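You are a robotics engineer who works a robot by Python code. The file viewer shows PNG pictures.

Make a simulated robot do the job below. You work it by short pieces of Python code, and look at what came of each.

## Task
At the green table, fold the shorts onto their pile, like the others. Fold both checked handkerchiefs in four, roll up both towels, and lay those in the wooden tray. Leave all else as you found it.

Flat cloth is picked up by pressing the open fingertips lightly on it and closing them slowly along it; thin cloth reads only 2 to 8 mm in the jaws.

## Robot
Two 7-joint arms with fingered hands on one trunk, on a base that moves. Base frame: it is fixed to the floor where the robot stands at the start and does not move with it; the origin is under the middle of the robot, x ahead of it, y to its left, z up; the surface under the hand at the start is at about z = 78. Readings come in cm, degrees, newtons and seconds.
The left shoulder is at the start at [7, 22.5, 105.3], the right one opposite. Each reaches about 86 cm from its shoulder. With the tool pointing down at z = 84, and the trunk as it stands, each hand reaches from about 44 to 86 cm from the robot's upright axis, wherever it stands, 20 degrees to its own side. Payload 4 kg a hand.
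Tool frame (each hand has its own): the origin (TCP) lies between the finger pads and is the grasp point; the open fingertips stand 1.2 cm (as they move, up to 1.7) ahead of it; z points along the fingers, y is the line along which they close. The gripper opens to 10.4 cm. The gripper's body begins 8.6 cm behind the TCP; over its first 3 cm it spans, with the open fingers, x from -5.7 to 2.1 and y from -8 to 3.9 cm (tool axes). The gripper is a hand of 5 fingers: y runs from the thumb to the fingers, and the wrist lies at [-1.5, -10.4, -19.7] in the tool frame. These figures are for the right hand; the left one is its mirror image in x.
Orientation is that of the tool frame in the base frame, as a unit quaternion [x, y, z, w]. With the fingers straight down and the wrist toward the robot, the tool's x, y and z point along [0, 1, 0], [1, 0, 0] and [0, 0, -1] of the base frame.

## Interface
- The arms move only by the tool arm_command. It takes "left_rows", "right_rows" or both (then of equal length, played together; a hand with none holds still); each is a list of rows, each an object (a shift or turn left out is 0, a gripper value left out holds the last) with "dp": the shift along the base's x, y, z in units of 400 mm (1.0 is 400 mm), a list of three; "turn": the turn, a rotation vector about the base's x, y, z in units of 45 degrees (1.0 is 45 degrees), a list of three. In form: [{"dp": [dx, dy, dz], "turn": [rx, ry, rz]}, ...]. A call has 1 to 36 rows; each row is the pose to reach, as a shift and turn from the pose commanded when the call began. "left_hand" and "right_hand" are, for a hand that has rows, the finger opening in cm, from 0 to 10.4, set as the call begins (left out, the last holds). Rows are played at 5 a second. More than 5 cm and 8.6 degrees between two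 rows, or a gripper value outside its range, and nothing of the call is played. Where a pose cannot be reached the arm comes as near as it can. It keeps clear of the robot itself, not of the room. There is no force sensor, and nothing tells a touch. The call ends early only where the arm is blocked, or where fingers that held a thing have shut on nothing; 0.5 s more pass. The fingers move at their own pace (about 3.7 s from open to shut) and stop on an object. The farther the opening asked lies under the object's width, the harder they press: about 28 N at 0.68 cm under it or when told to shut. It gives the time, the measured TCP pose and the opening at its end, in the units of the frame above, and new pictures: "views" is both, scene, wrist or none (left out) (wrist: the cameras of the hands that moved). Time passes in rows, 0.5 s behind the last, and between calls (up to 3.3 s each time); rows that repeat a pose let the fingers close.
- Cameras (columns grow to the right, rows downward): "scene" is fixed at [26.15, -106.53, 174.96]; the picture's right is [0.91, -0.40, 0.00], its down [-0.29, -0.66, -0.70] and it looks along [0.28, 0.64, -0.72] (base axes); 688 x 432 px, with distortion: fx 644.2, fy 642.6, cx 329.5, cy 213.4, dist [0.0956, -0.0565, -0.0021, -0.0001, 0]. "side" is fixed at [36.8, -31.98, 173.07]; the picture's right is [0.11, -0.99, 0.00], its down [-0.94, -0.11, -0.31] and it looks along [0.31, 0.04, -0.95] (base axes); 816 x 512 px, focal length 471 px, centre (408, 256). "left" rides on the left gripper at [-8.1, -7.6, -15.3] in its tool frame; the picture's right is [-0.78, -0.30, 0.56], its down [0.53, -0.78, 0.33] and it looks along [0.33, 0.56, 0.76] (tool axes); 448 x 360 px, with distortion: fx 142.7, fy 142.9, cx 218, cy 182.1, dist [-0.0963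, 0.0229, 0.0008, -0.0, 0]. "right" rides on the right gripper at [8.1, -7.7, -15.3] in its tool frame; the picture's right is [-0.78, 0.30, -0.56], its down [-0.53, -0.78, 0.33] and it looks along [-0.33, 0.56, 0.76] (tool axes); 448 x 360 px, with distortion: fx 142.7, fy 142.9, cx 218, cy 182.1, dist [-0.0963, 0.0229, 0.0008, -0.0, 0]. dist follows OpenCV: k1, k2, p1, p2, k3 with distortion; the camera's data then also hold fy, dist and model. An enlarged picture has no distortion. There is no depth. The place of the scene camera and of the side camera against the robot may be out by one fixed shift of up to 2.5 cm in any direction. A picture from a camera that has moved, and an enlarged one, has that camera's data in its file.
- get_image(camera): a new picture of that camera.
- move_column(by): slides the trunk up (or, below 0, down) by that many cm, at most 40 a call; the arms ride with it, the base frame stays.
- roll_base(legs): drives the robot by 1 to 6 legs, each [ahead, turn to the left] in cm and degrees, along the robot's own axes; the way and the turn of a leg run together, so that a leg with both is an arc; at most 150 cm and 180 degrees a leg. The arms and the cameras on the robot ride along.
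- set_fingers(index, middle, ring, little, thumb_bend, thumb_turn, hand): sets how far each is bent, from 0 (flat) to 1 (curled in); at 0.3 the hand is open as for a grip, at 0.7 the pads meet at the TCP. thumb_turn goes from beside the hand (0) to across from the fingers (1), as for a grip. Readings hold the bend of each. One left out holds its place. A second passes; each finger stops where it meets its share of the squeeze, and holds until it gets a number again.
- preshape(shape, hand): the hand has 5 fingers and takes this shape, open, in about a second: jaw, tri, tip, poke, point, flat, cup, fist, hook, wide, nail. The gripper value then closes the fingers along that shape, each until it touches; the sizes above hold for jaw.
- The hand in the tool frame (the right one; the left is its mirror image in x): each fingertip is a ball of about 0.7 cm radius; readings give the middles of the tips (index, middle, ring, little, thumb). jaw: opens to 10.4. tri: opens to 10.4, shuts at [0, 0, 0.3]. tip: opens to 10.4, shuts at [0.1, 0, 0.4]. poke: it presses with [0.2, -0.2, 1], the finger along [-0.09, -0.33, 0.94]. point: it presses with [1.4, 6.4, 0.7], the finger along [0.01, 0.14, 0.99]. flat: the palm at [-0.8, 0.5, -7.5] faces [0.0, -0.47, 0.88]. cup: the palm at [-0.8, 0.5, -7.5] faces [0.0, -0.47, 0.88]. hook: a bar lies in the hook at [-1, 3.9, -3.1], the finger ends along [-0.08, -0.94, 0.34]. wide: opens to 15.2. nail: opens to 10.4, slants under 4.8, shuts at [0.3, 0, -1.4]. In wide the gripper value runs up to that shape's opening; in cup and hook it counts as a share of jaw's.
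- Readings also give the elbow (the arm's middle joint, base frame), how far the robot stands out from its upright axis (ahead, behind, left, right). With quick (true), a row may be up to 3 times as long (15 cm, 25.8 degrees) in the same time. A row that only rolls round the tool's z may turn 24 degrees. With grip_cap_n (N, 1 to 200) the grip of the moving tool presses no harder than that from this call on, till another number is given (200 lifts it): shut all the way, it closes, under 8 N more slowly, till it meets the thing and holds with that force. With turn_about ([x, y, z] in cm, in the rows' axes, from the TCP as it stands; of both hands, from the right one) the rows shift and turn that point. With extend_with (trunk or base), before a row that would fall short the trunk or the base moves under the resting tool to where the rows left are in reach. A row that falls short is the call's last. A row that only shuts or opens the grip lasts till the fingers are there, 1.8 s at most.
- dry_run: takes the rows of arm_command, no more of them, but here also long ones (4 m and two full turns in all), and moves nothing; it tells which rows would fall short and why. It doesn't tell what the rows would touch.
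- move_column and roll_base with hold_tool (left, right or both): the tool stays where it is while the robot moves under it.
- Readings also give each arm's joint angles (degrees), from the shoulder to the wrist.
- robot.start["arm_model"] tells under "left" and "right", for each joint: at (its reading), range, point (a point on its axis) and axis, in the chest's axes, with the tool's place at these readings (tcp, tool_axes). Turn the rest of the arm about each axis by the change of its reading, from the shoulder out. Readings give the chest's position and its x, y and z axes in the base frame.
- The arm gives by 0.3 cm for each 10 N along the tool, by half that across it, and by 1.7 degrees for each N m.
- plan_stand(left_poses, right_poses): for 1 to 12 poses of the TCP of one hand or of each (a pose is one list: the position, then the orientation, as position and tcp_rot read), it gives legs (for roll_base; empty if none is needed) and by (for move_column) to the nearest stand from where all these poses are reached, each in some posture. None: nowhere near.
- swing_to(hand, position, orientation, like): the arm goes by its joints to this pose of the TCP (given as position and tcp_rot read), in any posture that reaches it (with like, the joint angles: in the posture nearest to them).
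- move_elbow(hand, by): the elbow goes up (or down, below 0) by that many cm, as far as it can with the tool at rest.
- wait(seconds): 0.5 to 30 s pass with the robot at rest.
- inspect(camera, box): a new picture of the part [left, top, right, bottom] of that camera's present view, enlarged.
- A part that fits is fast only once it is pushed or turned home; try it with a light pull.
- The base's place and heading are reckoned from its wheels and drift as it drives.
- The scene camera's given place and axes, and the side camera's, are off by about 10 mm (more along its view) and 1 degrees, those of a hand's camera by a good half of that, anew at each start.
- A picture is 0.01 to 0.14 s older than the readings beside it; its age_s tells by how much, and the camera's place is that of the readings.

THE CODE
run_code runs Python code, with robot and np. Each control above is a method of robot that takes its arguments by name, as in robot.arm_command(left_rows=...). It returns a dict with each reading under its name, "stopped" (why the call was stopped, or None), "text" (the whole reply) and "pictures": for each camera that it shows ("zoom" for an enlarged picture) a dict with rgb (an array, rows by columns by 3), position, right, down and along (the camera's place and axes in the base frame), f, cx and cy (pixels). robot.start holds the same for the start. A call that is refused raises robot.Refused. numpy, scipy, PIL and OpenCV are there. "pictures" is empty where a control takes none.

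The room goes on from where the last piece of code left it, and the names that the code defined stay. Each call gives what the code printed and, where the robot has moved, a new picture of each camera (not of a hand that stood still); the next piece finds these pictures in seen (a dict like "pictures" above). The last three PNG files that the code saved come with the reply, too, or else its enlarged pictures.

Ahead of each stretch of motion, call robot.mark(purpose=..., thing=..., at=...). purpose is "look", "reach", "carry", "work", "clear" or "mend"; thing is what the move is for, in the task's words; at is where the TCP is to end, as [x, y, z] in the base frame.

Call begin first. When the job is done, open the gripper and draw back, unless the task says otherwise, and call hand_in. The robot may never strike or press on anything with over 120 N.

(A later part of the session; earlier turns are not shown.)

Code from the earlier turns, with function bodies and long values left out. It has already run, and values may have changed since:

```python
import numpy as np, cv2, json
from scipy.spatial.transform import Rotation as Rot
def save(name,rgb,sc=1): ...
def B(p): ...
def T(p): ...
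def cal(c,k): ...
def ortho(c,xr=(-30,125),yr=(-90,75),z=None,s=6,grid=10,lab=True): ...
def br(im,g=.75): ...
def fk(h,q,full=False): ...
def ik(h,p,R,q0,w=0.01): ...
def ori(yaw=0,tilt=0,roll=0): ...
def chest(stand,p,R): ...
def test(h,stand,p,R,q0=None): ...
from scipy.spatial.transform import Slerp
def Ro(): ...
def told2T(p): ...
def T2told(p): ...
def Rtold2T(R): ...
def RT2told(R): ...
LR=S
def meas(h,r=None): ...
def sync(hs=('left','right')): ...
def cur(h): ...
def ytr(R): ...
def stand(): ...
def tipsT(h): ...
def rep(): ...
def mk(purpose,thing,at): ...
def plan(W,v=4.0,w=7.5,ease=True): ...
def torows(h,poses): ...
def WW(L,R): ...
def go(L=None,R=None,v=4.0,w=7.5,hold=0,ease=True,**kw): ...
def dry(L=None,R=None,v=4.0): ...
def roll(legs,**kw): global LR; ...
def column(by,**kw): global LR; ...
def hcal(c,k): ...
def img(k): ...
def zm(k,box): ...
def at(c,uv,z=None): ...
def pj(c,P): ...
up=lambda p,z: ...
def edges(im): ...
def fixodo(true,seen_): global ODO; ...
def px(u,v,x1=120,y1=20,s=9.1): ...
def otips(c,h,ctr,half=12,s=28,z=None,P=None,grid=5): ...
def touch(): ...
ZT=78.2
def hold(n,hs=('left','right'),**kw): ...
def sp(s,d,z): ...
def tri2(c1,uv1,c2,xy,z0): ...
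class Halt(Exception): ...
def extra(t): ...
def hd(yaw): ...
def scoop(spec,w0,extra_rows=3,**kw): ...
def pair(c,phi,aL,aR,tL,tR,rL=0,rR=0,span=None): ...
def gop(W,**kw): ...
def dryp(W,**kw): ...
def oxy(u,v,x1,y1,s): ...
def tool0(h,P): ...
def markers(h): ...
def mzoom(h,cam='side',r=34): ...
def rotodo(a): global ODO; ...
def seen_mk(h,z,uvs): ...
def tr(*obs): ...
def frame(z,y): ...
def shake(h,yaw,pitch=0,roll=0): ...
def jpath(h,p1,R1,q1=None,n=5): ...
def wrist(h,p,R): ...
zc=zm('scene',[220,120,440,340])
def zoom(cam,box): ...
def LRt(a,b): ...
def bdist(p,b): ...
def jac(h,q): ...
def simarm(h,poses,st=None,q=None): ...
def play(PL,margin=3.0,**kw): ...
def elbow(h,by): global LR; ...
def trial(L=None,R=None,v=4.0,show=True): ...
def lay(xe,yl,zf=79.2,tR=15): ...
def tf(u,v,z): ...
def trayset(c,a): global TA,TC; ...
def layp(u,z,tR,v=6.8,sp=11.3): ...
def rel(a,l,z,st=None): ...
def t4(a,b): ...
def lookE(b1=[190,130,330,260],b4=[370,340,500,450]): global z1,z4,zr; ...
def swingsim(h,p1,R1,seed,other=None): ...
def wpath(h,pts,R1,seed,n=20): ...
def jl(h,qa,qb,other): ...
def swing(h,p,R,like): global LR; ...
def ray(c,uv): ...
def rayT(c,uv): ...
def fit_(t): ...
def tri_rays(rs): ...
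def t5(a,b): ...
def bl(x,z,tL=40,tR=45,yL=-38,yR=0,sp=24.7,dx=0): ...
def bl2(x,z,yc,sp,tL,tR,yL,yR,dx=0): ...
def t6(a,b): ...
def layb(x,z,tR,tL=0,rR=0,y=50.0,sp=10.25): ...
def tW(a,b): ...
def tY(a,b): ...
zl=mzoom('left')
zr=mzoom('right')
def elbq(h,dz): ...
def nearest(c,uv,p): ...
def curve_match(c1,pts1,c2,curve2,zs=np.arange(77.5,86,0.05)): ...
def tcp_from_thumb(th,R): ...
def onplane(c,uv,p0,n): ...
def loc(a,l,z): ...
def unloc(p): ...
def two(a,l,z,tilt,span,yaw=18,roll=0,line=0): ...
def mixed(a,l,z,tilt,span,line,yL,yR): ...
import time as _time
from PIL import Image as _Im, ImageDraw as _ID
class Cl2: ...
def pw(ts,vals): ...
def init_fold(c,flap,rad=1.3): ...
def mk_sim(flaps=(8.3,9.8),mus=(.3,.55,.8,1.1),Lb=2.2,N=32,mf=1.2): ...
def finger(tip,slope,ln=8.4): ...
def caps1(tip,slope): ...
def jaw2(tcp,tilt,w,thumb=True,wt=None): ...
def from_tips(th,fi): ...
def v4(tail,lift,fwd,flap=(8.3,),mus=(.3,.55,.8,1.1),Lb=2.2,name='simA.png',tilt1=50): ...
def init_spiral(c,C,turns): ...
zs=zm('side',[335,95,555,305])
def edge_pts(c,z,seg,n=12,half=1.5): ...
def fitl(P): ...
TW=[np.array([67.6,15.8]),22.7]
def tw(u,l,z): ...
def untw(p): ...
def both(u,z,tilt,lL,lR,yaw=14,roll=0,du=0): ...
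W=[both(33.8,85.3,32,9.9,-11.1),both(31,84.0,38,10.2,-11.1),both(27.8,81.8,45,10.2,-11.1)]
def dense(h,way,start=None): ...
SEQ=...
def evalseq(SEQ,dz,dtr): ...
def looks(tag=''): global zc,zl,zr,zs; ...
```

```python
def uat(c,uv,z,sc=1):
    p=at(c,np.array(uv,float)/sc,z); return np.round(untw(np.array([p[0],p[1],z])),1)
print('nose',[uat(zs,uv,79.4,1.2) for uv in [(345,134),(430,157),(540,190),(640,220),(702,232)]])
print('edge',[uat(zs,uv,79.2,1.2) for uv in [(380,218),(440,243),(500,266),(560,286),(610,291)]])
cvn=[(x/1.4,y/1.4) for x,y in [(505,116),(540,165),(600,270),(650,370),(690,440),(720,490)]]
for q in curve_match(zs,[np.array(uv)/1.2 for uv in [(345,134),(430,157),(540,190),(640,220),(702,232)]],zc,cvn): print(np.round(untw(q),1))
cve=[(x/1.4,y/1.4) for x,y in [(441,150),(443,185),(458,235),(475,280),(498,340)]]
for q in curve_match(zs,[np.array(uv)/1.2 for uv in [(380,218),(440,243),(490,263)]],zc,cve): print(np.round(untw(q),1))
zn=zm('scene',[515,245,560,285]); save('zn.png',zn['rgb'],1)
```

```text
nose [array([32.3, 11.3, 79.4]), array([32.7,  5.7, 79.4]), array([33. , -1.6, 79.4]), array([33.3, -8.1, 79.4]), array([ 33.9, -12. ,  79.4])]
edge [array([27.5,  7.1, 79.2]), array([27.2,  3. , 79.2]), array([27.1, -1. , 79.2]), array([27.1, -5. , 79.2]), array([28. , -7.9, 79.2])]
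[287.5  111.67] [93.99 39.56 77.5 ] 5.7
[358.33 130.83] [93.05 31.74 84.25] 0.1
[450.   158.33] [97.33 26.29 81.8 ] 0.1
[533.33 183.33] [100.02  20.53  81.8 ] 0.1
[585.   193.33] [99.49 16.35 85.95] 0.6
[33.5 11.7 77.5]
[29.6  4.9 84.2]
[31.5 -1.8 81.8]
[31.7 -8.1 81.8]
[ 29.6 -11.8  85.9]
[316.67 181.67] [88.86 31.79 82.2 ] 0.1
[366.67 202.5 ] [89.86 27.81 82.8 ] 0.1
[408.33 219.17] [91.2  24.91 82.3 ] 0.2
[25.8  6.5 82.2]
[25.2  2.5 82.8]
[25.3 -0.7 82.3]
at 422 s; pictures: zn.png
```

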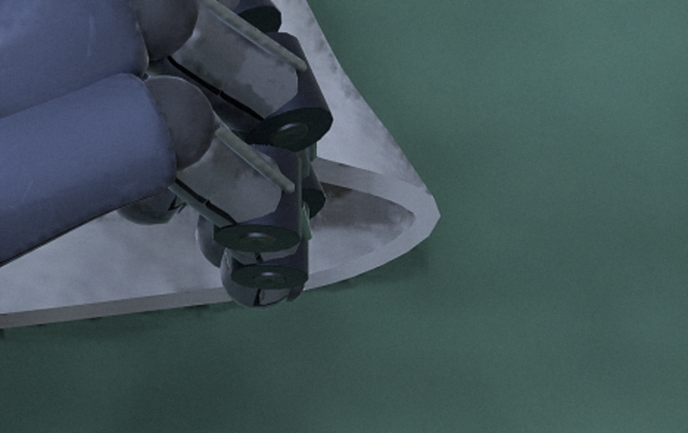

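```python
def prof(c,l,ur=(20,38),zr=(77,86),s=40,name=None):
    "the picture projected on the upright plane at lateral l of the towel frame"
    import cv2
    U,Z=np.meshgrid(np.arange(ur[0],ur[1],1/s),np.arange(zr[1],zr[0],-1/s))
    cs=np.array([tw(u,l,z) for u,z in ((ur[0],zr[1]),(ur[1],zr[1]),(ur[1],zr[0]),(ur[0],zr[0]))])
    src=np.float32([pj(c,q) for q in cs]); hgt,wid=U.shape
    M=cv2.getPerspectiveTransform(src,np.float32([[0,0],[wid,0],[wid,hgt],[0,hgt]]))
    im=_Im.fromarray(cv2.warpPerspective(np.clip(c['rgb']*1.35,0,255).astype(np.uint8),M,(wid,hgt))); D=_ID.Draw(im)
    for u in range(int(np.ceil(ur[0])),int(ur[1])+1):
        D.line([((u-ur[0])*s,hgt-8),((u-ur[0])*s,hgt)],fill='yellow'); D.text(((u-ur[0])*s+2,hgt-20),str(u),fill='yellow')
    for z in range(int(np.ceil(zr[0])),int(zr[1])+1):
        D.line([(0,(zr[1]-z)*s),(8,(zr[1]-z)*s)],fill='cyan'); D.text((10,(zr[1]-z)*s-5),str(z),fill='cyan')
    return np.array(im)
save('pr.png',prof(zn,-12.1,ur=(24,37),zr=(77,84),s=60),1)
cvl=[(x/1.5,y/1.5) for x,y in [(200,303),(260,288),(320,260),(380,222),(430,185),(470,140),(495,90)]]
for q in curve_match(zs,[np.array(uv)/1.2 for uv in [(380,216),(440,241),(500,264),(560,284),(610,289)]],zl,cvl): print(np.round(untw(q),1))
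cvt=[(x/1.5,y/1.5) for x,y in [(215,280),(260,250),(320,210),(380,168),(410,145)]]
```

```text
[316.67 180.  ] [90.   32.75 80.  ] 0.3
[366.67 200.83] [91.89 29.29 78.8 ] 0.3
[416.67 220.  ] [93.46 25.6  78.5 ] 0.1
[466.67 236.67] [94.79 21.86 78.95] 0.1
[508.33 240.83] [96.05 19.13 80.15] 0.1
[27.2  7.  80. ]
[27.6  3.1 78.8]
[27.6 -0.9 78.5]
[27.4 -4.9 78.9]
[27.5 -7.9 80.1]
at 422 s; pictures: pr.png
```

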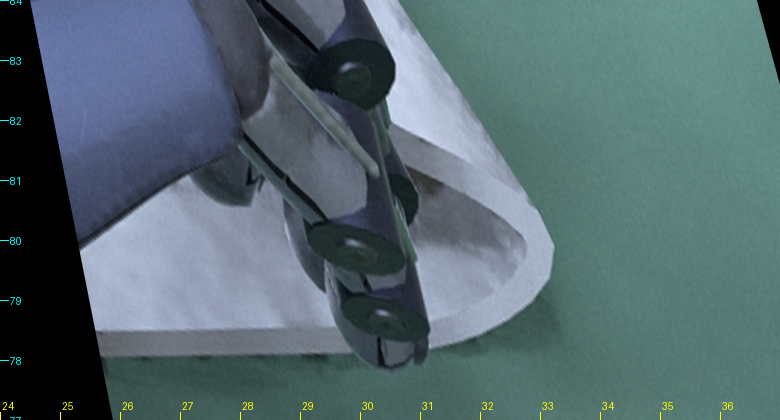

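```python
def onu(c,uv,u):
    n=hd(TW[1]); return np.round(untw(onplane(c,uv,tw(u,0,78),n)),2)
for u in (30.5,31.2,32):
    print(u,[onu(zl,np.array(uv)/1.5,u)[1:] for uv in [(260,250),(320,210),(380,168),(410,145)]])
    print(u,[onu(zr,(np.array(uv)-[672,0])/1.5,u)[1:] for uv in [(900,137),(960,178),(1020,220),(1080,263)]])
print('edge',[onu(zl,np.array(uv)/1.5,27.3)[1:] for uv in [(260,291),(320,264),(380,226),(430,190)]])
print('edge',[onu(zr,(np.array(uv)-[672,0])/1.5,27.3)[1:] for uv in [(860,155),(900,194),(960,241),(1020,281)]])
c=Cl2([1.4,1.6,1.8,2.0,2.2,2.4],.7,.8,1.2,N=38,t=.45); init_fold(c,8.4); c.run(1.5,None,1)
print(c.x.imag.max(1)+.22+78.2,c.x.real.max(1)+.22,c.x[:,-1].real); print([c.x[b,np.argmax(c.x[b].imag)].real.round(1) for b in range(6)])
```

```text
30.5 [array([ 4.28, 79.98]), array([ 0.01, 79.84]), array([-4.14, 79.81]), array([-6.2 , 79.89])]
30.5 [array([ 6.56, 79.99]), array([ 2.55, 80.03]), array([-1.65, 80.03]), array([-6.07, 79.97])]
31.2 [array([ 4.2 , 79.72]), array([-0.22, 79.58]), array([-4.51, 79.54]), array([-6.64, 79.63])]
31.2 [array([ 7.03, 79.75]), array([ 2.88, 79.79]), array([-1.47, 79.79]), array([-6.05, 79.73])]
32 [array([ 4.11, 79.43]), array([-0.48, 79.28]), array([-4.94, 79.24]), array([-7.15, 79.33])]
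32 [array([ 7.57, 79.47]), array([ 3.26, 79.52]), array([-1.26, 79.51]), array([-6.02, 79.45])]
edge [array([ 5.88, 79.31]), array([ 2.55, 78.64]), array([-0.96, 78.49]), array([-3.89, 78.56])]
edge [array([ 5.58, 79.17]), array([ 3.07, 78.66]), array([-0.57, 78.38]), array([-4.19, 78.41])]
[79.88 80.06 80.19 80.36 80.67 80.89] [33.17 33.13 33.11 33.06 33.06 33.04] [26.96 27.05 27.16 27.22 27.49 27.71]
[np.float64(32.0), np.float64(32.1), np.float64(32.2), np.float64(31.2), np.float64(31.3), np.float64(31.4)]
at 422 s; pictures: none, as the robot has not moved
```

```python
def fam(flap=8.4,Lbs=(1.45,1.7,1.95),mus=(.3,.55,.8,1.1),mf=1.2):
    Lb=np.repeat(Lbs,len(mus)); mu=np.tile(mus,len(Lbs))
    c=Cl2(Lb,mu,np.maximum(mu,.5),mf,N=38,t=.45); init_fold(c,flap,rad=1.0); c.run(.8,None,1); c.log=[]; return c
def tuck(c,keys,name=None,cols=None,snaps=16,free=1.2):
    nose=c.x.real.max(1)+.22; e0=c.x[:,-1].real
    ts=np.array([k[0] for k in keys],float); Tt=ts[-1]
    th=pw(ts/Tt,[e0+k[1] for k in keys]); fi=pw(ts/Tt,[e0+k[2] for k in keys])
    c.run(Tt,lambda u:(jaw2(*from_tips(th(u),fi(u))),None),snaps)
    if free: c.run(free,None,1)
    if name: c.draw(name,xr=(20,35),h=6,sc=9,cols=cols)
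    return c
K=[(0,-.2+4j,7+3.5j),(.5,-.2+1.3j,6.8+.8j),(1.5,0.2+1.25j,4.4+1.1j),(2.3,.5+1.25j,2.7+2.0j),(3.2,-.3+1.25j,1.0+3.1j),(4.2,-3+1.25j,-.2+3.0j),(5.2,-6+1.25j,-2.0+3.0j),(5.8,-7+3.5j,-2.5+6j)]
c=tuck(fam(),K,'simA.png',cols=[1,3,5,8,10,11,13,14,16])
```

```text
at 422 s; pictures: simA.png
```

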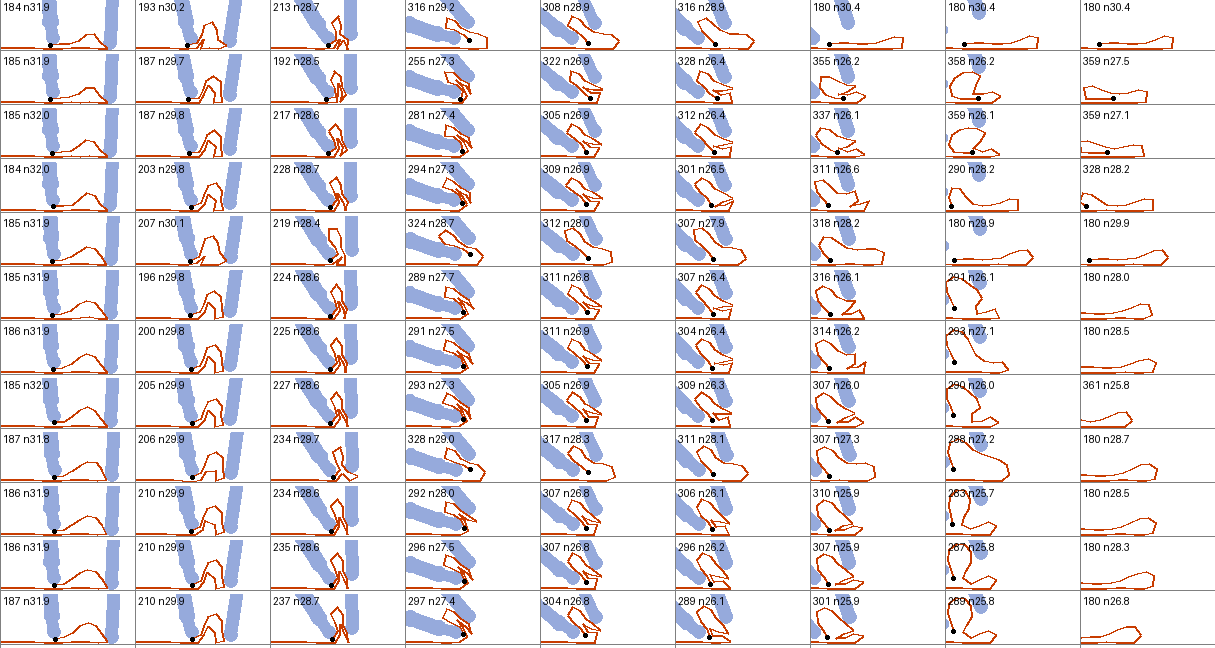

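```python
rng=np.random.default_rng(1)
FAM=np.array([[1.5,.4,1.3],[1.5,.9,.8],[1.7,.6,1.0],[1.7,1.0,1.4],[1.9,.45,.8],[1.9,.85,1.2]])
def base_sim(n,fam_=FAM,flap=8.4,Ltot=22.9,N=22):
    F=np.tile(fam_,(n,1)); c=Cl2(F[:,0],F[:,1],np.maximum(F[:,1],.6),F[:,2],N=N,Ltot=Ltot,t=.45,dt=6e-4); init_fold(c,flap,rad=1.0); c.run(.5,None,1); c.log=[]; return c
def thumb_pose(th,tilt,w): return th-(-.8-w/2-.33j)*np.exp(1j*np.radians(tilt))
# parameters: tuck end (thumb u, tilt, w), flip (thumb u, z, tilt), mid release (thumb u, z, tilt, w), end release (thumb u, z, tilt, w)
PN=['tail','x2','t2','w2','x3','z3','t3','x4','z4','t4','w4','x5','z5','t5','w5']
mu0=np.array([-.3,3.4,5,1.0, 2.8,1.3,50, -.6,1.25,16,2.2, -4,1.25,12,4.5]); sd0=np.array([.4,.5,10,.4, .8,.3,8, 1.0,.2,8,.7, 1.2,.3,6,.9])
lo0=np.array([-.8,1,-5,.8, -2,1.25,10, -5,1.25,0,1, -9,1.25,0,2]); hi0=np.array([1.5,4.5,35,3, 5,3.5,55, 4,3,50,6, 1,3,40,9])
def play_sim(c,Pm,noise=True,snaps=1,speed=1.):
    nb=c.nb; nose=c.x.real.max(1)+.22; e0=c.x[:,-1].real; g=dict(zip(PN,Pm.T)); o=np.ones(nb)
    dz=rng.uniform(-.12,.12,nb)*noise; e0=e0+rng.uniform(-.35,.35,nb)*noise; sh=nose-5.9+rng.uniform(-.3,.3,nb)*noise
    th1=e0+g['tail']+1j*(1.3+dz); w1=nose+.9-th1.real-1.5
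    TH=[th1+1.8j,th1,sh+g['x2']+1j*(1.27+dz)]+[sh+g['x%d'%k]+1j*(g['z%d'%k]+dz) for k in (3,4,5)]; TH.append(TH[-1]+2.5j)
    TL=[-3.5*o,-3.5*o,g['t2'],g['t3'],g['t4'],g['t5'],g['t5']]; WD=[w1,w1,g['w2'],g['w2'],g['w4'],g['w5'],g['w5']]
    ts=np.array([0,.25,1.05,1.65,2.25,2.85,3.15]); a,b,d=pw(ts/ts[-1],TH),pw(ts/ts[-1],TL),pw(ts/ts[-1],WD)
    c.fmax=np.zeros(nb)
    def f(u):
        if hasattr(c,'fh'): c.fmax=np.maximum(c.fmax,c.fh.imag*-1/981)
        tl,w=b(u),d(u); return jaw2(thumb_pose(a(u),tl,w),tl,w),None
    c.run(ts[-1]/speed,f,snaps); c.run(.7,None,1)
def score(c):
    e=np.diff(c.x,axis=1); th=np.angle(e[:,1:]/e[:,:-1]); tn=np.degrees(th.sum(1)); neg=np.degrees(-np.minimum(th,0).sum(1))
    up=c.x.imag>.5; X=np.where(up,c.x.real,np.nan); Wd=np.nanmax(np.where(up.any(1)[:,None],X,0),1)-np.nanmin(np.where(up.any(1)[:,None],X,0),1)+.45
    ok=(tn>335)&(neg<70); ov=np.clip((c.x[:,-1].real-np.nanmin(np.where(up.any(1)[:,None],X,0),1))/np.maximum(Wd,1),0,.8)
    sc=np.where(ok,1-.14*np.maximum(0,Wd-3.5)+.25*np.where(tn>400,.8,ov),0)-.002*np.maximum(0,c.fmax-60)
    return np.nan_to_num(sc,nan=-1),tn,Wd
cem={'mu':mu0.copy(),'sd':sd0.copy(),'hist':[]}
def cem_iter(n=50):
    P=np.clip(cem['mu']+cem['sd']*rng.standard_normal((n,len(mu0))),lo0,hi0); P[0]=cem['mu']
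    c=base_sim(n); play_sim(c,np.repeat(P,len(FAM),0)); sc,tn,Wd=score(c); S=sc.reshape(n,-1).mean(1); k=np.argsort(-S)[:9]
    cem['hist']+=[(S[i],P[i]) for i in k]; cem['mu']=.25*cem['mu']+.75*P[k].mean(0); cem['sd']=.55*cem['sd']+.45*P[k].std(0)+.02*sd0
    print('mean cand %.2f best %.2f elite %.2f all %.2f'%(S[0],S[k[0]],S[k].mean(),S.mean()),np.round(cem['mu'],1))
t0=_time.time()
for it in range(4): cem_iter(); print(round(_time.time()-t0))
```

```text
mean cand 0.00 best 0.74 elite 0.53 all 0.18 [-0.2  3.5  3.2  0.9  2.9  1.4 49.8 -0.8  1.3 14.6  2.6 -4.6  1.3 12.9  4.7]
15
mean cand 0.43 best 0.73 elite 0.55 all 0.26 [-0.1  3.3  3.7  0.9  2.6  1.5 49.8 -0.8  1.3 12.8  2.6 -4.7  1.3 12.2  4.3]
30
mean cand 0.43 best 0.75 elite 0.65 all 0.37 [-0.1  3.1  6.4  1.   2.7  1.6 51.1 -0.9  1.3  9.5  2.5 -4.9  1.3 13.1  4.3]
46
mean cand 0.28 best 0.87 elite 0.73 all 0.36 [ 0.1  3.1  4.4  1.   2.8  1.6 49.9 -0.7  1.3  8.1  2.8 -5.   1.3  9.9  4.5]
61
at 422 s; pictures: none, as the robot has not moved
```

```python
t0=_time.time()
for it in range(8): cem_iter()
c=base_sim(2); play_sim(c,np.tile(cem['mu'],(12,1)),snaps=12); print(np.round(score(c),2)); c.draw('simA.png',xr=(5,19),h=6,sc=9,cols=[0,2,3,6,7,8,9,10,12])
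print(np.round(cem['sd'],2),_time.time()-t0)
```

```text
mean cand 0.77 best 0.90 elite 0.78 all 0.58 [ 0.2  3.2  5.2  1.   2.3  1.6 50.5 -0.8  1.3  9.   3.1 -5.4  1.3 12.   4.4]
mean cand 0.61 best 0.86 elite 0.77 all 0.57 [ 0.3  3.1  5.5  1.   2.3  1.6 50.4 -1.   1.3  6.6  3.3 -5.6  1.4 11.5  4.5]
mean cand 0.74 best 0.89 elite 0.79 all 0.61 [ 0.3  2.9  6.2  0.9  2.3  1.5 50.2 -0.8  1.3  7.4  3.5 -5.8  1.4  9.2  4.8]
mean cand 0.89 best 0.89 elite 0.85 all 0.66 [ 0.3  2.9  7.8  0.9  2.3  1.5 48.8 -0.7  1.3  5.3  3.7 -6.   1.5  7.7  4.8]
mean cand 0.75 best 0.89 elite 0.85 all 0.66 [ 0.2  2.7  5.5  0.9  1.8  1.5 48.2 -0.7  1.3  6.2  3.6 -6.1  1.5  6.8  4.7]
mean cand 0.88 best 0.91 elite 0.88 all 0.70 [-0.   2.6  7.9  1.   2.   1.5 48.8 -0.5  1.3  3.9  3.8 -6.2  1.5  6.8  4.7]
mean cand 0.87 best 0.89 elite 0.88 all 0.78 [ 0.1  2.5  7.6  0.9  2.3  1.5 47.6 -0.4  1.3  1.9  4.  -6.2  1.5  7.   4.8]
mean cand 0.88 best 0.92 elite 0.89 all 0.77 [-0.1  2.5  7.5  0.9  2.   1.5 48.3 -0.5  1.3  2.   4.  -5.9  1.5  7.5  4.7]
[[  0.94   0.77   0.94   0.9    0.9    0.     0.88   0.71   0.93   0.94   0.89   0.89]
 [360.33 360.1  361.41 360.25 357.21 332.5  360.28 362.26 360.83 361.5  356.73 354.73]
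 [  5.02   6.09   4.9    5.41   4.89   4.64   5.36   6.21   4.98   4.88   4.89   4.89]]
[0.4  0.33 4.24 0.12 0.52 0.1  3.98 0.29 0.03 2.29 0.3  0.59 0.12 2.84 0.41] 120.60178065299988
at 422 s; pictures: simA.png
```

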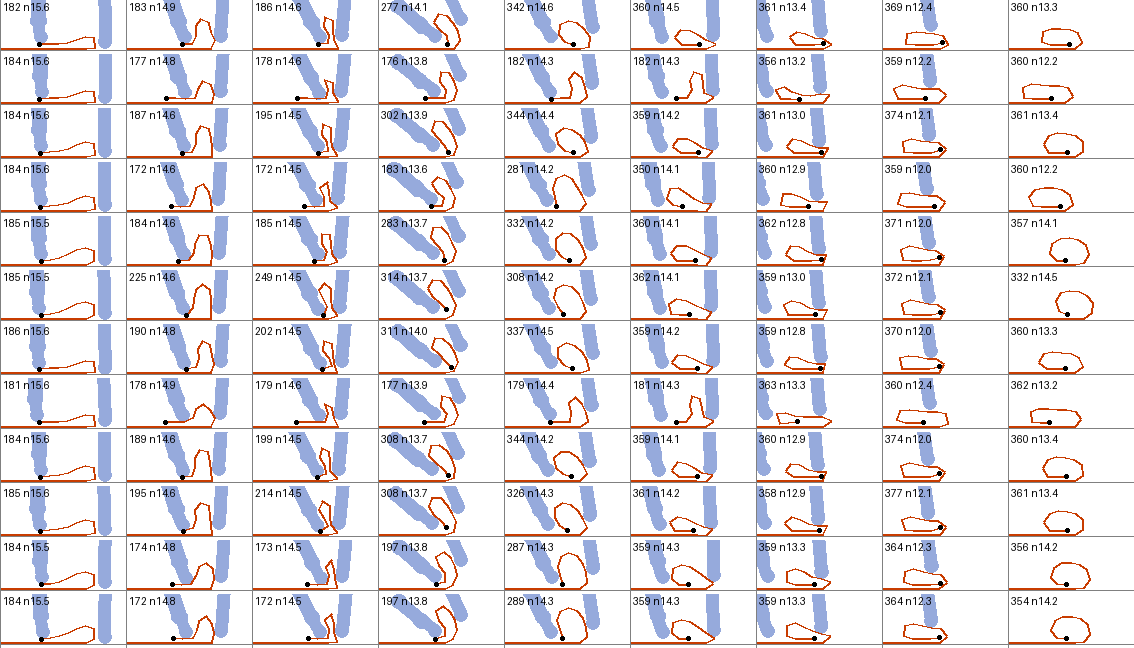

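```python
import copy
MU=cem['mu'].copy()
def full_start(n):
    c=base_sim(n,Ltot=39.5,N=38); play_sim(c,np.tile(MU,(c.nb,1)),noise=False); c.log=[]; return c
def roll_box(c):
    up=c.x.imag>.5; X=np.where(up,c.x.real,np.nan); return np.nanmin(X,1)-.22,np.nanmax(X,1)+.22,c.x.imag.max(1)+.22
def stroke(c,press,travel=14,rise=.5,slope=0,over=7.3,snaps=3,ln=8.4):
    a,b,h=roll_box(c); m=(a+b)/2; H=h-press+.75-over*np.tan(np.radians(slope))
    f=pw([0,.12,.9,1],[m+over+1j*(H+2),m+over+1j*H,m+over-travel+1j*(H+rise+travel/2*np.tan(np.radians(slope))),m+over-travel+1j*(H+rise+3+travel/2*np.tan(np.radians(slope)))])
    def g(u):
        A,Bc=finger(f(u),slope,ln); return (A[:,None],Bc[:,None],np.array([.75])),None
    c.run(2.6,g,snaps); c.run(.7,None,1)
c=full_start(3); print(np.round(roll_box(c),1))
pr=np.repeat([.4,.8,1.3],6)
for k in range(4):
    stroke(c,pr,snaps=2,travel=13 if k<3 else 9); a,b,h=roll_box(c); print(k,c.turn().round(),(b-a).round(1),h.round(1),sep='\n')
c.draw('simA.png',xr=(0,13),h=6.2,sc=8,follow=True)
```

```text
[[25.3 22.9 25.4 23.8 26.3 27.2 25.3 22.9 25.4 23.8 26.3 27.2 25.3 22.9 25.4 23.8 26.3 27.2]
 [30.3 29.1 30.3 29.1 31.1 31.6 30.3 29.1 30.3 29.1 31.1 31.6 30.3 29.1 30.3 29.1 31.1 31.6]
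 [ 2.6  2.3  2.9  2.9  3.2  3.6  2.6  2.3  2.9  2.9  3.2  3.6  2.6  2.3  2.9  2.9  3.2  3.6]]
0
[361. 360. 362. 360. 204. 200. 362. 360. 362. 360. 204. 200. 360. 359. 361. 572. 359. 200.]
[5.2 6.1 4.8 5.3 5.  5.2 5.2 6.1 4.9 5.3 5.  5.2 6.8 6.3 5.5 5.1 5.  5.2]
[2.6 2.3 2.9 2.9 2.1 2.1 2.5 2.3 2.9 2.9 2.1 2.1 2.3 2.3 2.9 3.  3.2 2.1]
1
[361. 360. 362. 360. 182. 183. 361. 359. 361. 360. 180. 180. 360. 360. 361. 719. 361. 180.]
[ 5.1  6.1  4.8  5.3  6.4  6.3  5.6  6.2  4.9  5.3  9.5  8.5  9.2  6.8  5.6  5.   5.3 10.8]
[2.6 2.3 2.9 2.9 2.1 2.1 2.4 2.3 2.9 2.9 2.1 2.2 2.1 2.3 2.9 3.5 3.2 2.2]
2
[361. 360. 362. 360. 180. 180. 359. 359. 361. 360. 180. 180. 360. 360. 360. 719. 361. 180.]
[ 5.1  6.1  4.8  5.3  7.4  7.4  6.3  6.2  4.9  5.3 11.7 10.5 12.1  6.5  5.8  4.9  5.3 13.4]
[2.6 2.3 2.9 2.9 2.1 2.1 2.3 2.3 2.9 2.9 2.2 2.2 2.  2.3 2.7 3.4 3.2 2. ]
3
[362. 360. 362. 360. 180. 180. 360. 359. 361. 360. 180. 180. 366. 360. 360. 708. 361. 180.]
[ 5.1  6.1  4.9  5.3  8.4  7.4  6.5  6.2  4.9  5.3 12.8 11.6 14.4  6.9  6.2  5.   5.3 14.8]
[2.5 2.3 2.9 2.9 2.  2.1 2.2 2.3 2.9 2.9 2.2 2.2 1.7 2.3 2.7 3.6 3.2 2.2]
at 422 s; pictures: simA.png
```

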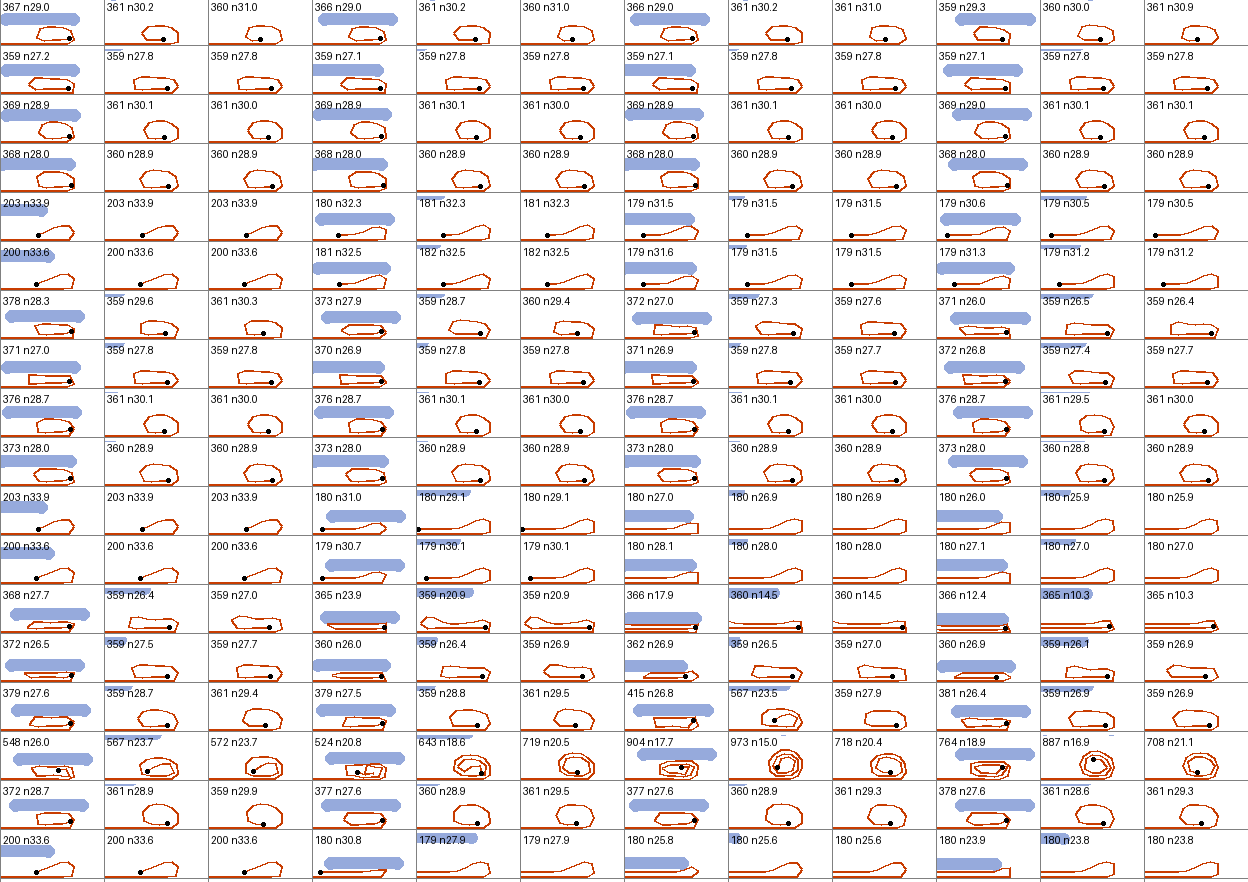

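```python
def tk(u,z,tilt,w,l=(7,-7),yaw=10,roll=12,du=(0,0)):
    "both hands by thumb tip: towel-frame u, height over the table, tilt and opening"
    out=[]
    for i,sg in enumerate((-1,1)):
        R=ori(TW[1]+sg*yaw,tilt+np.degrees(.1/(w+1.5))*np.cos(np.radians(tilt)),sg*roll)
        out.append((tw(u+du[i],l[i],ZT+z+.06)-R@np.array([0,-.8-w/2,.36]),R))
    return tuple(out)
W=[both(27.2,82.2,28,10.3,-11.2,yaw=13,roll=-3),tk(26.2,3.4,10,4,l=(9,-9.5),yaw=11,roll=8),tk(27.0,3.1,-3.5,5.4)]
trial([w[0] for w in W],[w[1] for w in W],v=1.5)
W2=W+[tk(27.2,1.3,-3.5,5.4),tk(29.8,1.27,7.5,.9),tk(29.3,1.5,48,.9),tk(26.8,1.3,2,4),tk(21.4,1.5,7.5,4.7)]
for k in (4,6,8): trial([w[0] for w in W2[:k]],[w[1] for w in W2[:k]],v=1.5)
```

```text
8 rows: every row is in reach
    left [  84.    0. -108.   21.  115.  -43.    5.] [ 53.  32. 107.] (np.float64(6.6), 'wrist/green', 0)
    right [  84.   12. -101.   39.   92.  -42.   27.] [ 74. -12. 107.] (np.float64(6.6), 'wrist/green', 0)
10 rows: every row is in reach
    left [  80.   -6. -104.    8.  116.  -45.   -4.] [ 54.  28. 105.] (np.float64(6.4), 'wrist/green', 0)
    right [  82.   10. -100.   36.   92.  -41.   24.] [ 73. -11. 106.] (np.float64(6.4), 'wrist/green', 0)
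17 rows: every row is in reach
    left [ 54.  21. -75.  66. -45. -31. 120.] [41. 39. 93.] (np.float64(2.0), 'elbow/pile', 16)
    right [ 61.  25. -89.  72. -37. -44. 125.] [ 72. -21.  96.] (np.float64(2.1), 'wrist/green', 16)
26 rows: every row is in reach
    left [ 110.    3. -147.   72.    6.   -4.  161.] [ 51.  33. 120.] (np.float64(2.9), 'wrist/green', 15)
    right [  99.   21. -130.   76.   53.  -25.   91.] [ 75. -17. 114.] (np.float64(2.9), 'wrist/green', 15)
at 422 s; pictures: scene, side
```

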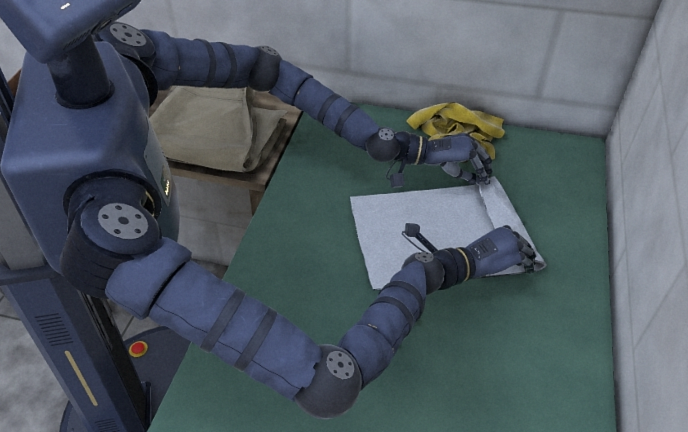

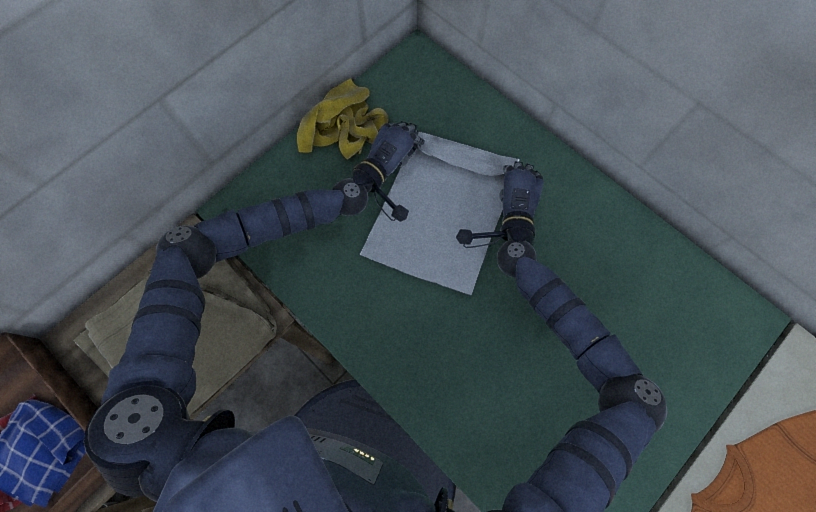

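```python
def play_keys(c,keys,noise=1.,snaps=1,free=.7,ref=None):
    "keys: (time, thumb u, thumb z, tilt, w); u from the nose"
    nb=c.nb; nose=(c.x.real.max(1)+.22 if ref is None else ref)+rng.uniform(-.35,.35,nb)*noise; dz=rng.uniform(-.12,.12,nb)*noise; o=np.ones(nb)
    ts=np.array([k[0] for k in keys],float); a=pw(ts/ts[-1],[nose+k[1]+1j*(k[2]+dz) for k in keys]); b=pw(ts/ts[-1],[k[3]*o for k in keys]); d=pw(ts/ts[-1],[k[4]*o for k in keys])
    c.fmax=np.zeros(nb)
    def f(u):
        if hasattr(c,'fh'): c.fmax=np.maximum(c.fmax,c.fh.imag*-1/981)
        tl,w=b(u),d(u); return jaw2(thumb_pose(a(u),tl,w),tl,w),None
    c.run(ts[-1],f,snaps)
    if free: c.run(free,None,1)
for t1,z1 in ((-3.5,1.3),(0,1.25),(3,1.25),(0,1.4)):
  for x1 in (-6.0,-5.5):
    c=base_sim(6); print((c.x.real.max(1)+.22-c.x[:,-1].real)[:6].round(1)) if t1<0 else None
    w1=.9-x1-1.5
    K=[(0,x1,3.1,t1,w1),(.5,x1,z1,t1,w1),(2.1,-3.4,1.27,7.5,.9),(3.3,-3.9,1.5,48,.9),(4.45,-6.4,1.3,2,4),(4.7,-7.7,1.35,3.5,4.7),(5.5,-11.8,1.5,7.5,4.7),(6,-11.8,4,7.5,4.7)]
    play_keys(c,K); sc,tn,Wd=score(c); print(t1,z1,x1,sc.mean().round(2),(tn>335).reshape(6,6).mean(0).round(1),Wd.mean().round(1),c.fmax.mean().round())
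```

```text
[6.4 6.4 6.3 6.3 6.2 6.2]
-3.5 1.3 -6.0 0.81 [1.  1.  1.  1.  1.  0.5] 5.3 36.0
[6.4 6.4 6.3 6.3 6.2 6.2]
-3.5 1.3 -5.5 0.73 [0.2 0.8 1.  1.  1.  1. ] 5.9 37.0
0 1.25 -6.0 0.81 [1.  1.  1.  1.  1.  0.5] 5.2 44.0
0 1.25 -5.5 0.74 [0.3 0.7 1.  1.  1.  1. ] 5.9 45.0
3 1.25 -6.0 0.78 [1.  0.5 1.  1.  1.  0.7] 5.3 50.0
3 1.25 -5.5 0.76 [0.7 0.5 1.  1.  1.  1. ] 5.6 55.0
0 1.4 -6.0 0.75 [0.5 0.8 1.  1.  1.  0.8] 5.7 47.0
0 1.4 -5.5 0.67 [0.2 0.8 0.7 1.  1.  1. ] 6.2 50.0
at 422 s; pictures: none, as the robot has not moved
```

```python
W=[both(27.0,82.2,28,10.3,-11.2,yaw=13,roll=-3),tk(26.0,3.5,12,4,l=(9,-9.5),yaw=11,roll=8),tk(26.8,3.0,0,5.4)]
mk('work','white towel',W[-1][0][0])
gop(W,v=1.1,w=6,lh=5.4,rh=5.4,margin=2)
rep(); looks()
for h in ('left','right'): print(np.round([untw(t) for t in tipsT(h)],1).tolist())
```

```text
left [93.04 33.41 81.58] ytr [ 12.7   0.9 -11.9] err [ 0.02 -0.04 -0.08] w 5.33 q [  85.    6. -108.   34.  105.  -36.   16.] elb [ 51.  35. 108.]
right [97.97 21.6  81.57] ytr [32.7  0.6 12.2] err [-0.04  0.1  -0.09] w 5.33 q [ 84.  15. -99.  46.  83. -39.  35.] elb [ 74. -13. 107.]
stand [ 26.18  -4.69  26.25 110.91] t 424.2 stopped: None
[[33.5, 5.1, 81.4], [33.7, 6.9, 80.9], [34.2, 8.6, 81.1], [34.6, 10.1, 82.0], [26.8, 7.0, 81.2]]
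[[33.4, -5.1, 81.4], [33.7, -6.7, 81.0], [34.2, -8.5, 81.0], [34.7, -10.1, 81.9], [26.8, -6.8, 81.3]]
at 424 s; pictures: scene, right, left, side, zs.png, zc.png, zh.png
```

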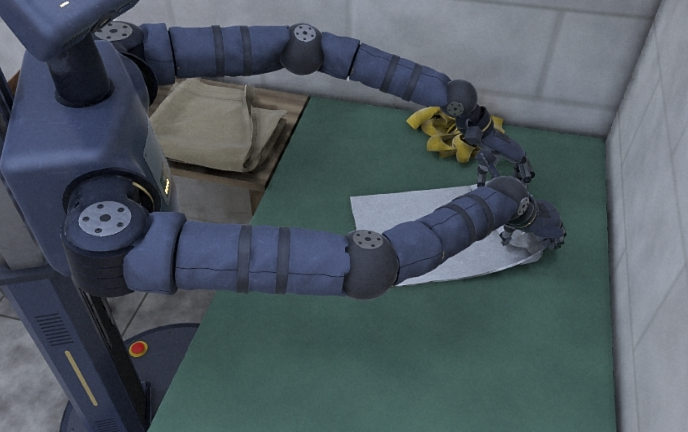

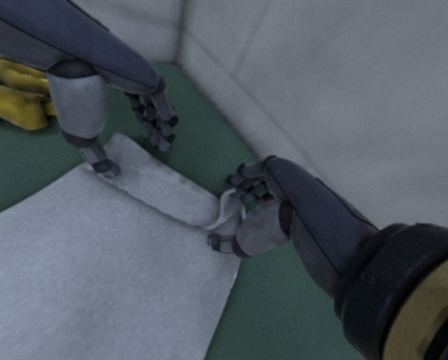

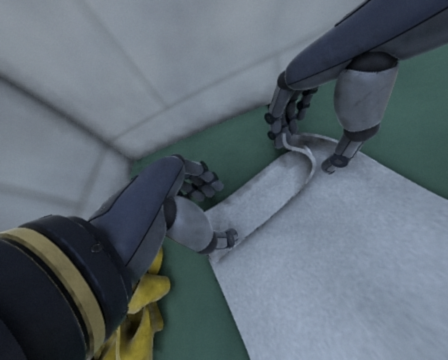

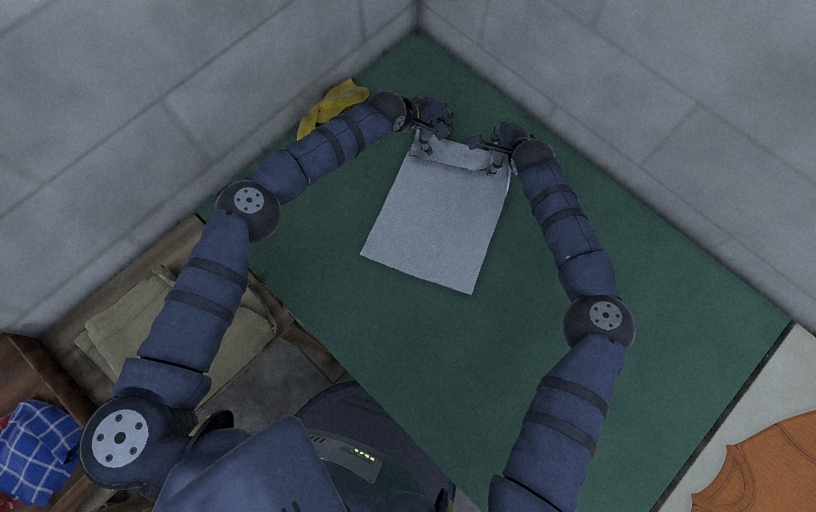

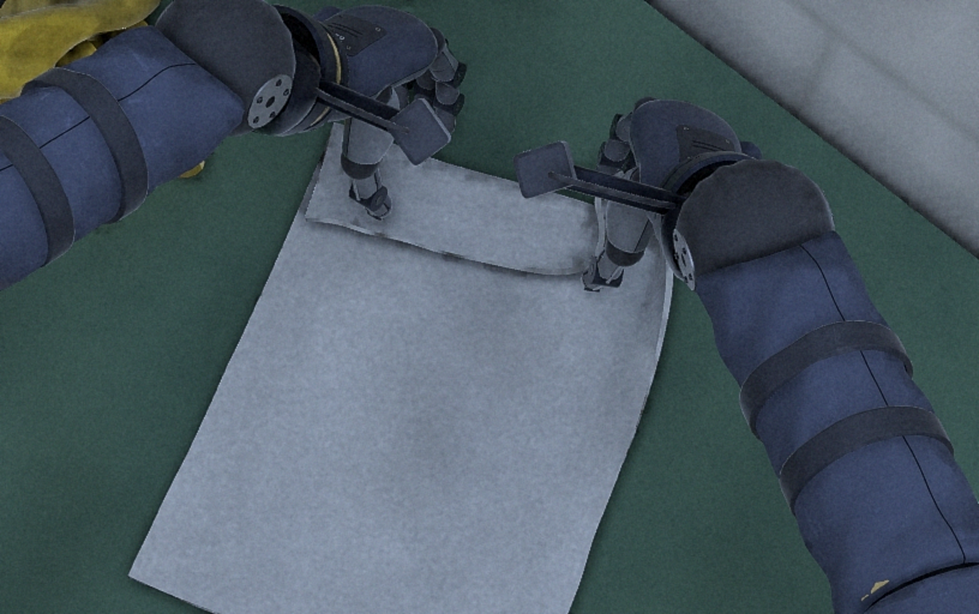

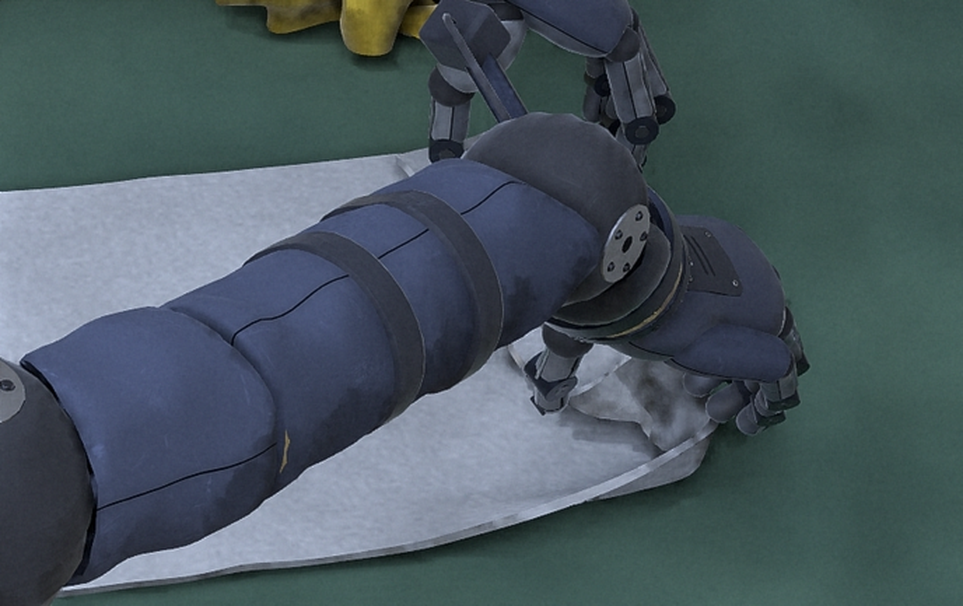

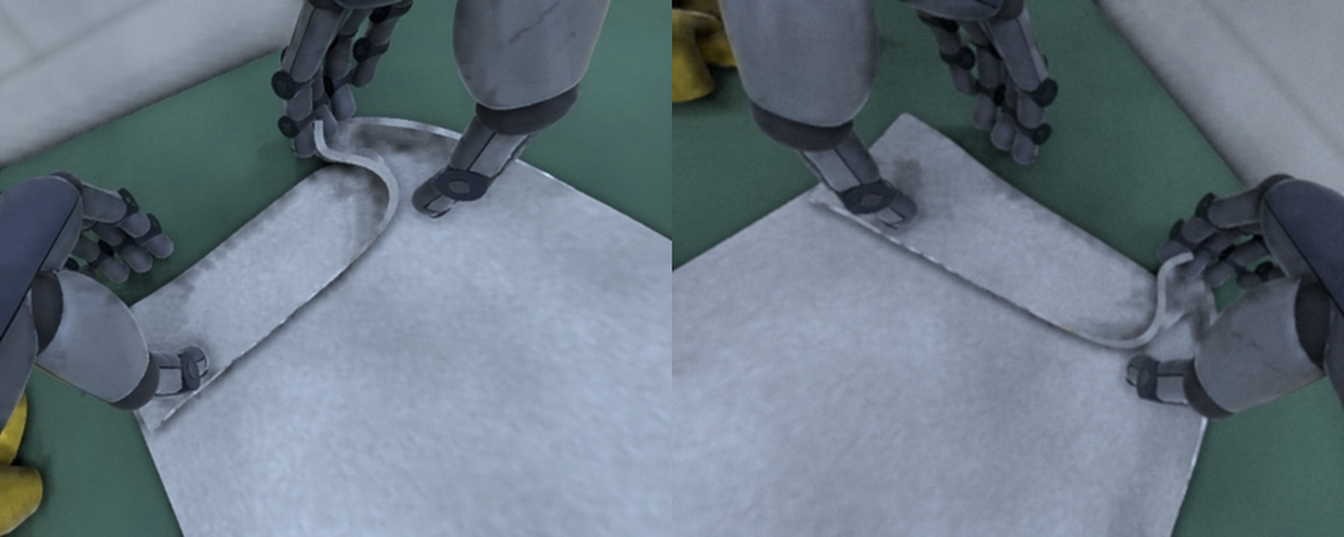

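```python
a=zm('left',[255,100,335,180]); save('a.png',a['rgb'],1.8)
b=zm('right',[200,160,290,240]); save('b.png',b['rgb'],1.8)
zn=zm('scene',[500,220,575,280]); save('zn.png',zn['rgb'],1.3)
print(LR['right_fingertips'],LR['right_bend'])
```

```text
[[0.61, 3.29, 0.38], [-1.02, 3.32, 0.39], [-2.8, 3.52, 0.02], [-4.3, 3.75, -1.23], [0.07, -3.45, 0.28]] [0.5, 0.5, 0.49, 0.49, 0.48, 1.0]
at 424 s; pictures: a.png, b.png, zn.png
```

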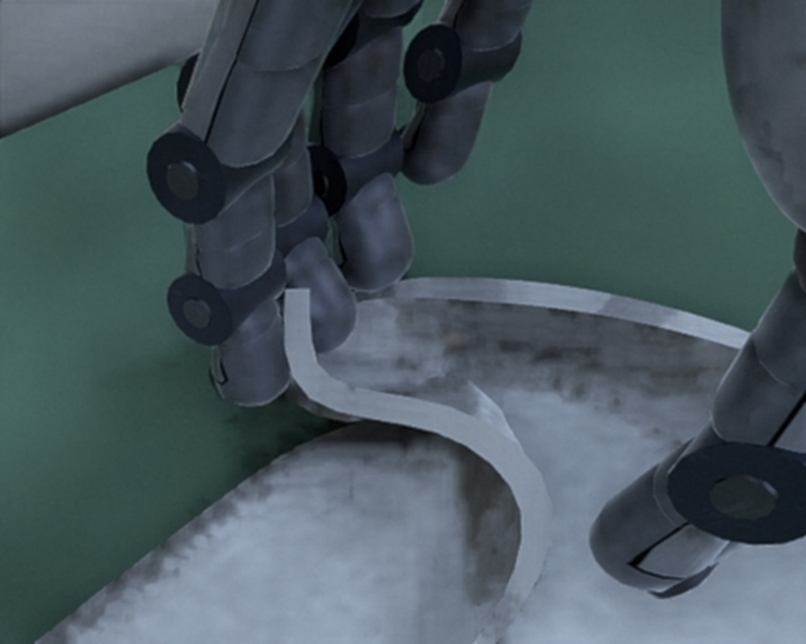

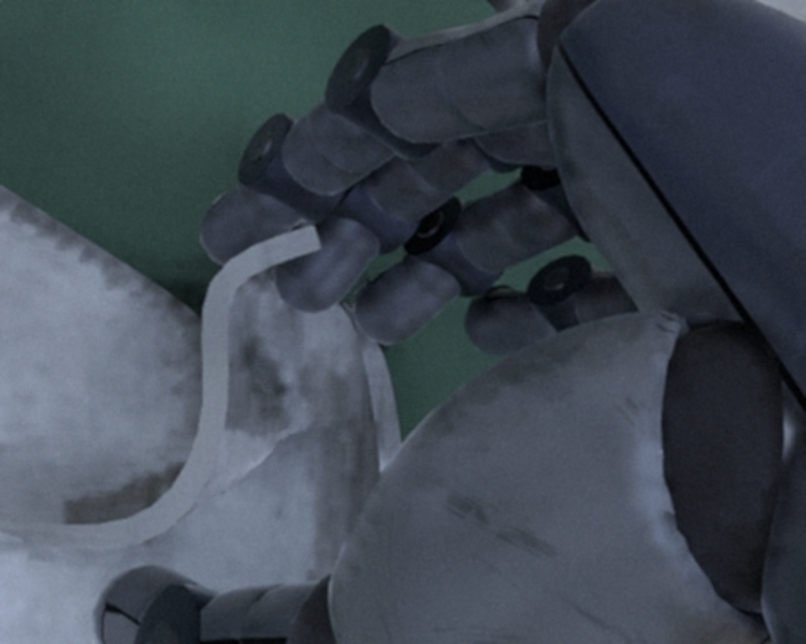

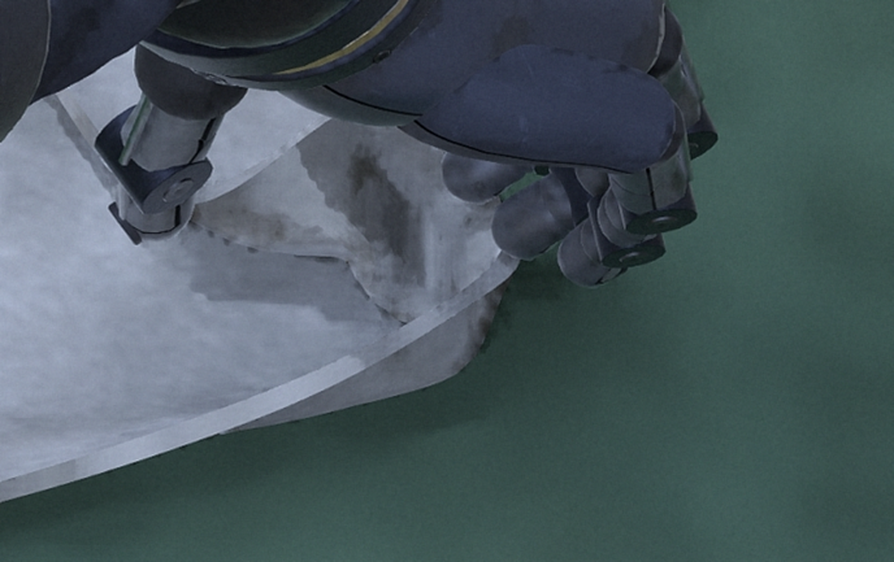

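```python
wedge=np.array([-.2,3.3,0.1])
def by_pt(pt,u,l,z,R): return (tw(u,l,z)-R@pt,R)
Rw=[by_pt(wedge,31,-9.3,82.0,ori(TW[1]+11,3,7)),by_pt(wedge,27.5,-11.3,80.9,ori(TW[1]+12,6,3))]
mk('mend','white towel',Rw[-1][0])
go(None,Rw,v=1.5,margin=2)
rep(); looks()
```

```text
left [93.05 33.44 81.58] ytr [ 12.7   1.  -11.9] err [ 0.03 -0.01 -0.08] w 5.33 q [  86.    7. -108.   35.  104.  -36.   17.] elb [ 51.  35. 108.]
right [94.43 14.32 80.57] ytr [34.8  5.8  3.2] err [-0.08  0.03 -0.1 ] w 5.44 q [  89.   30. -109.   78.   55.  -40.   63.] elb [ 75. -22. 109.]
stand [ 26.2   -4.7   26.25 110.57] t 426.1 stopped: None
at 426 s; pictures: scene, right, side, zs.png, zc.png, zh.png
```

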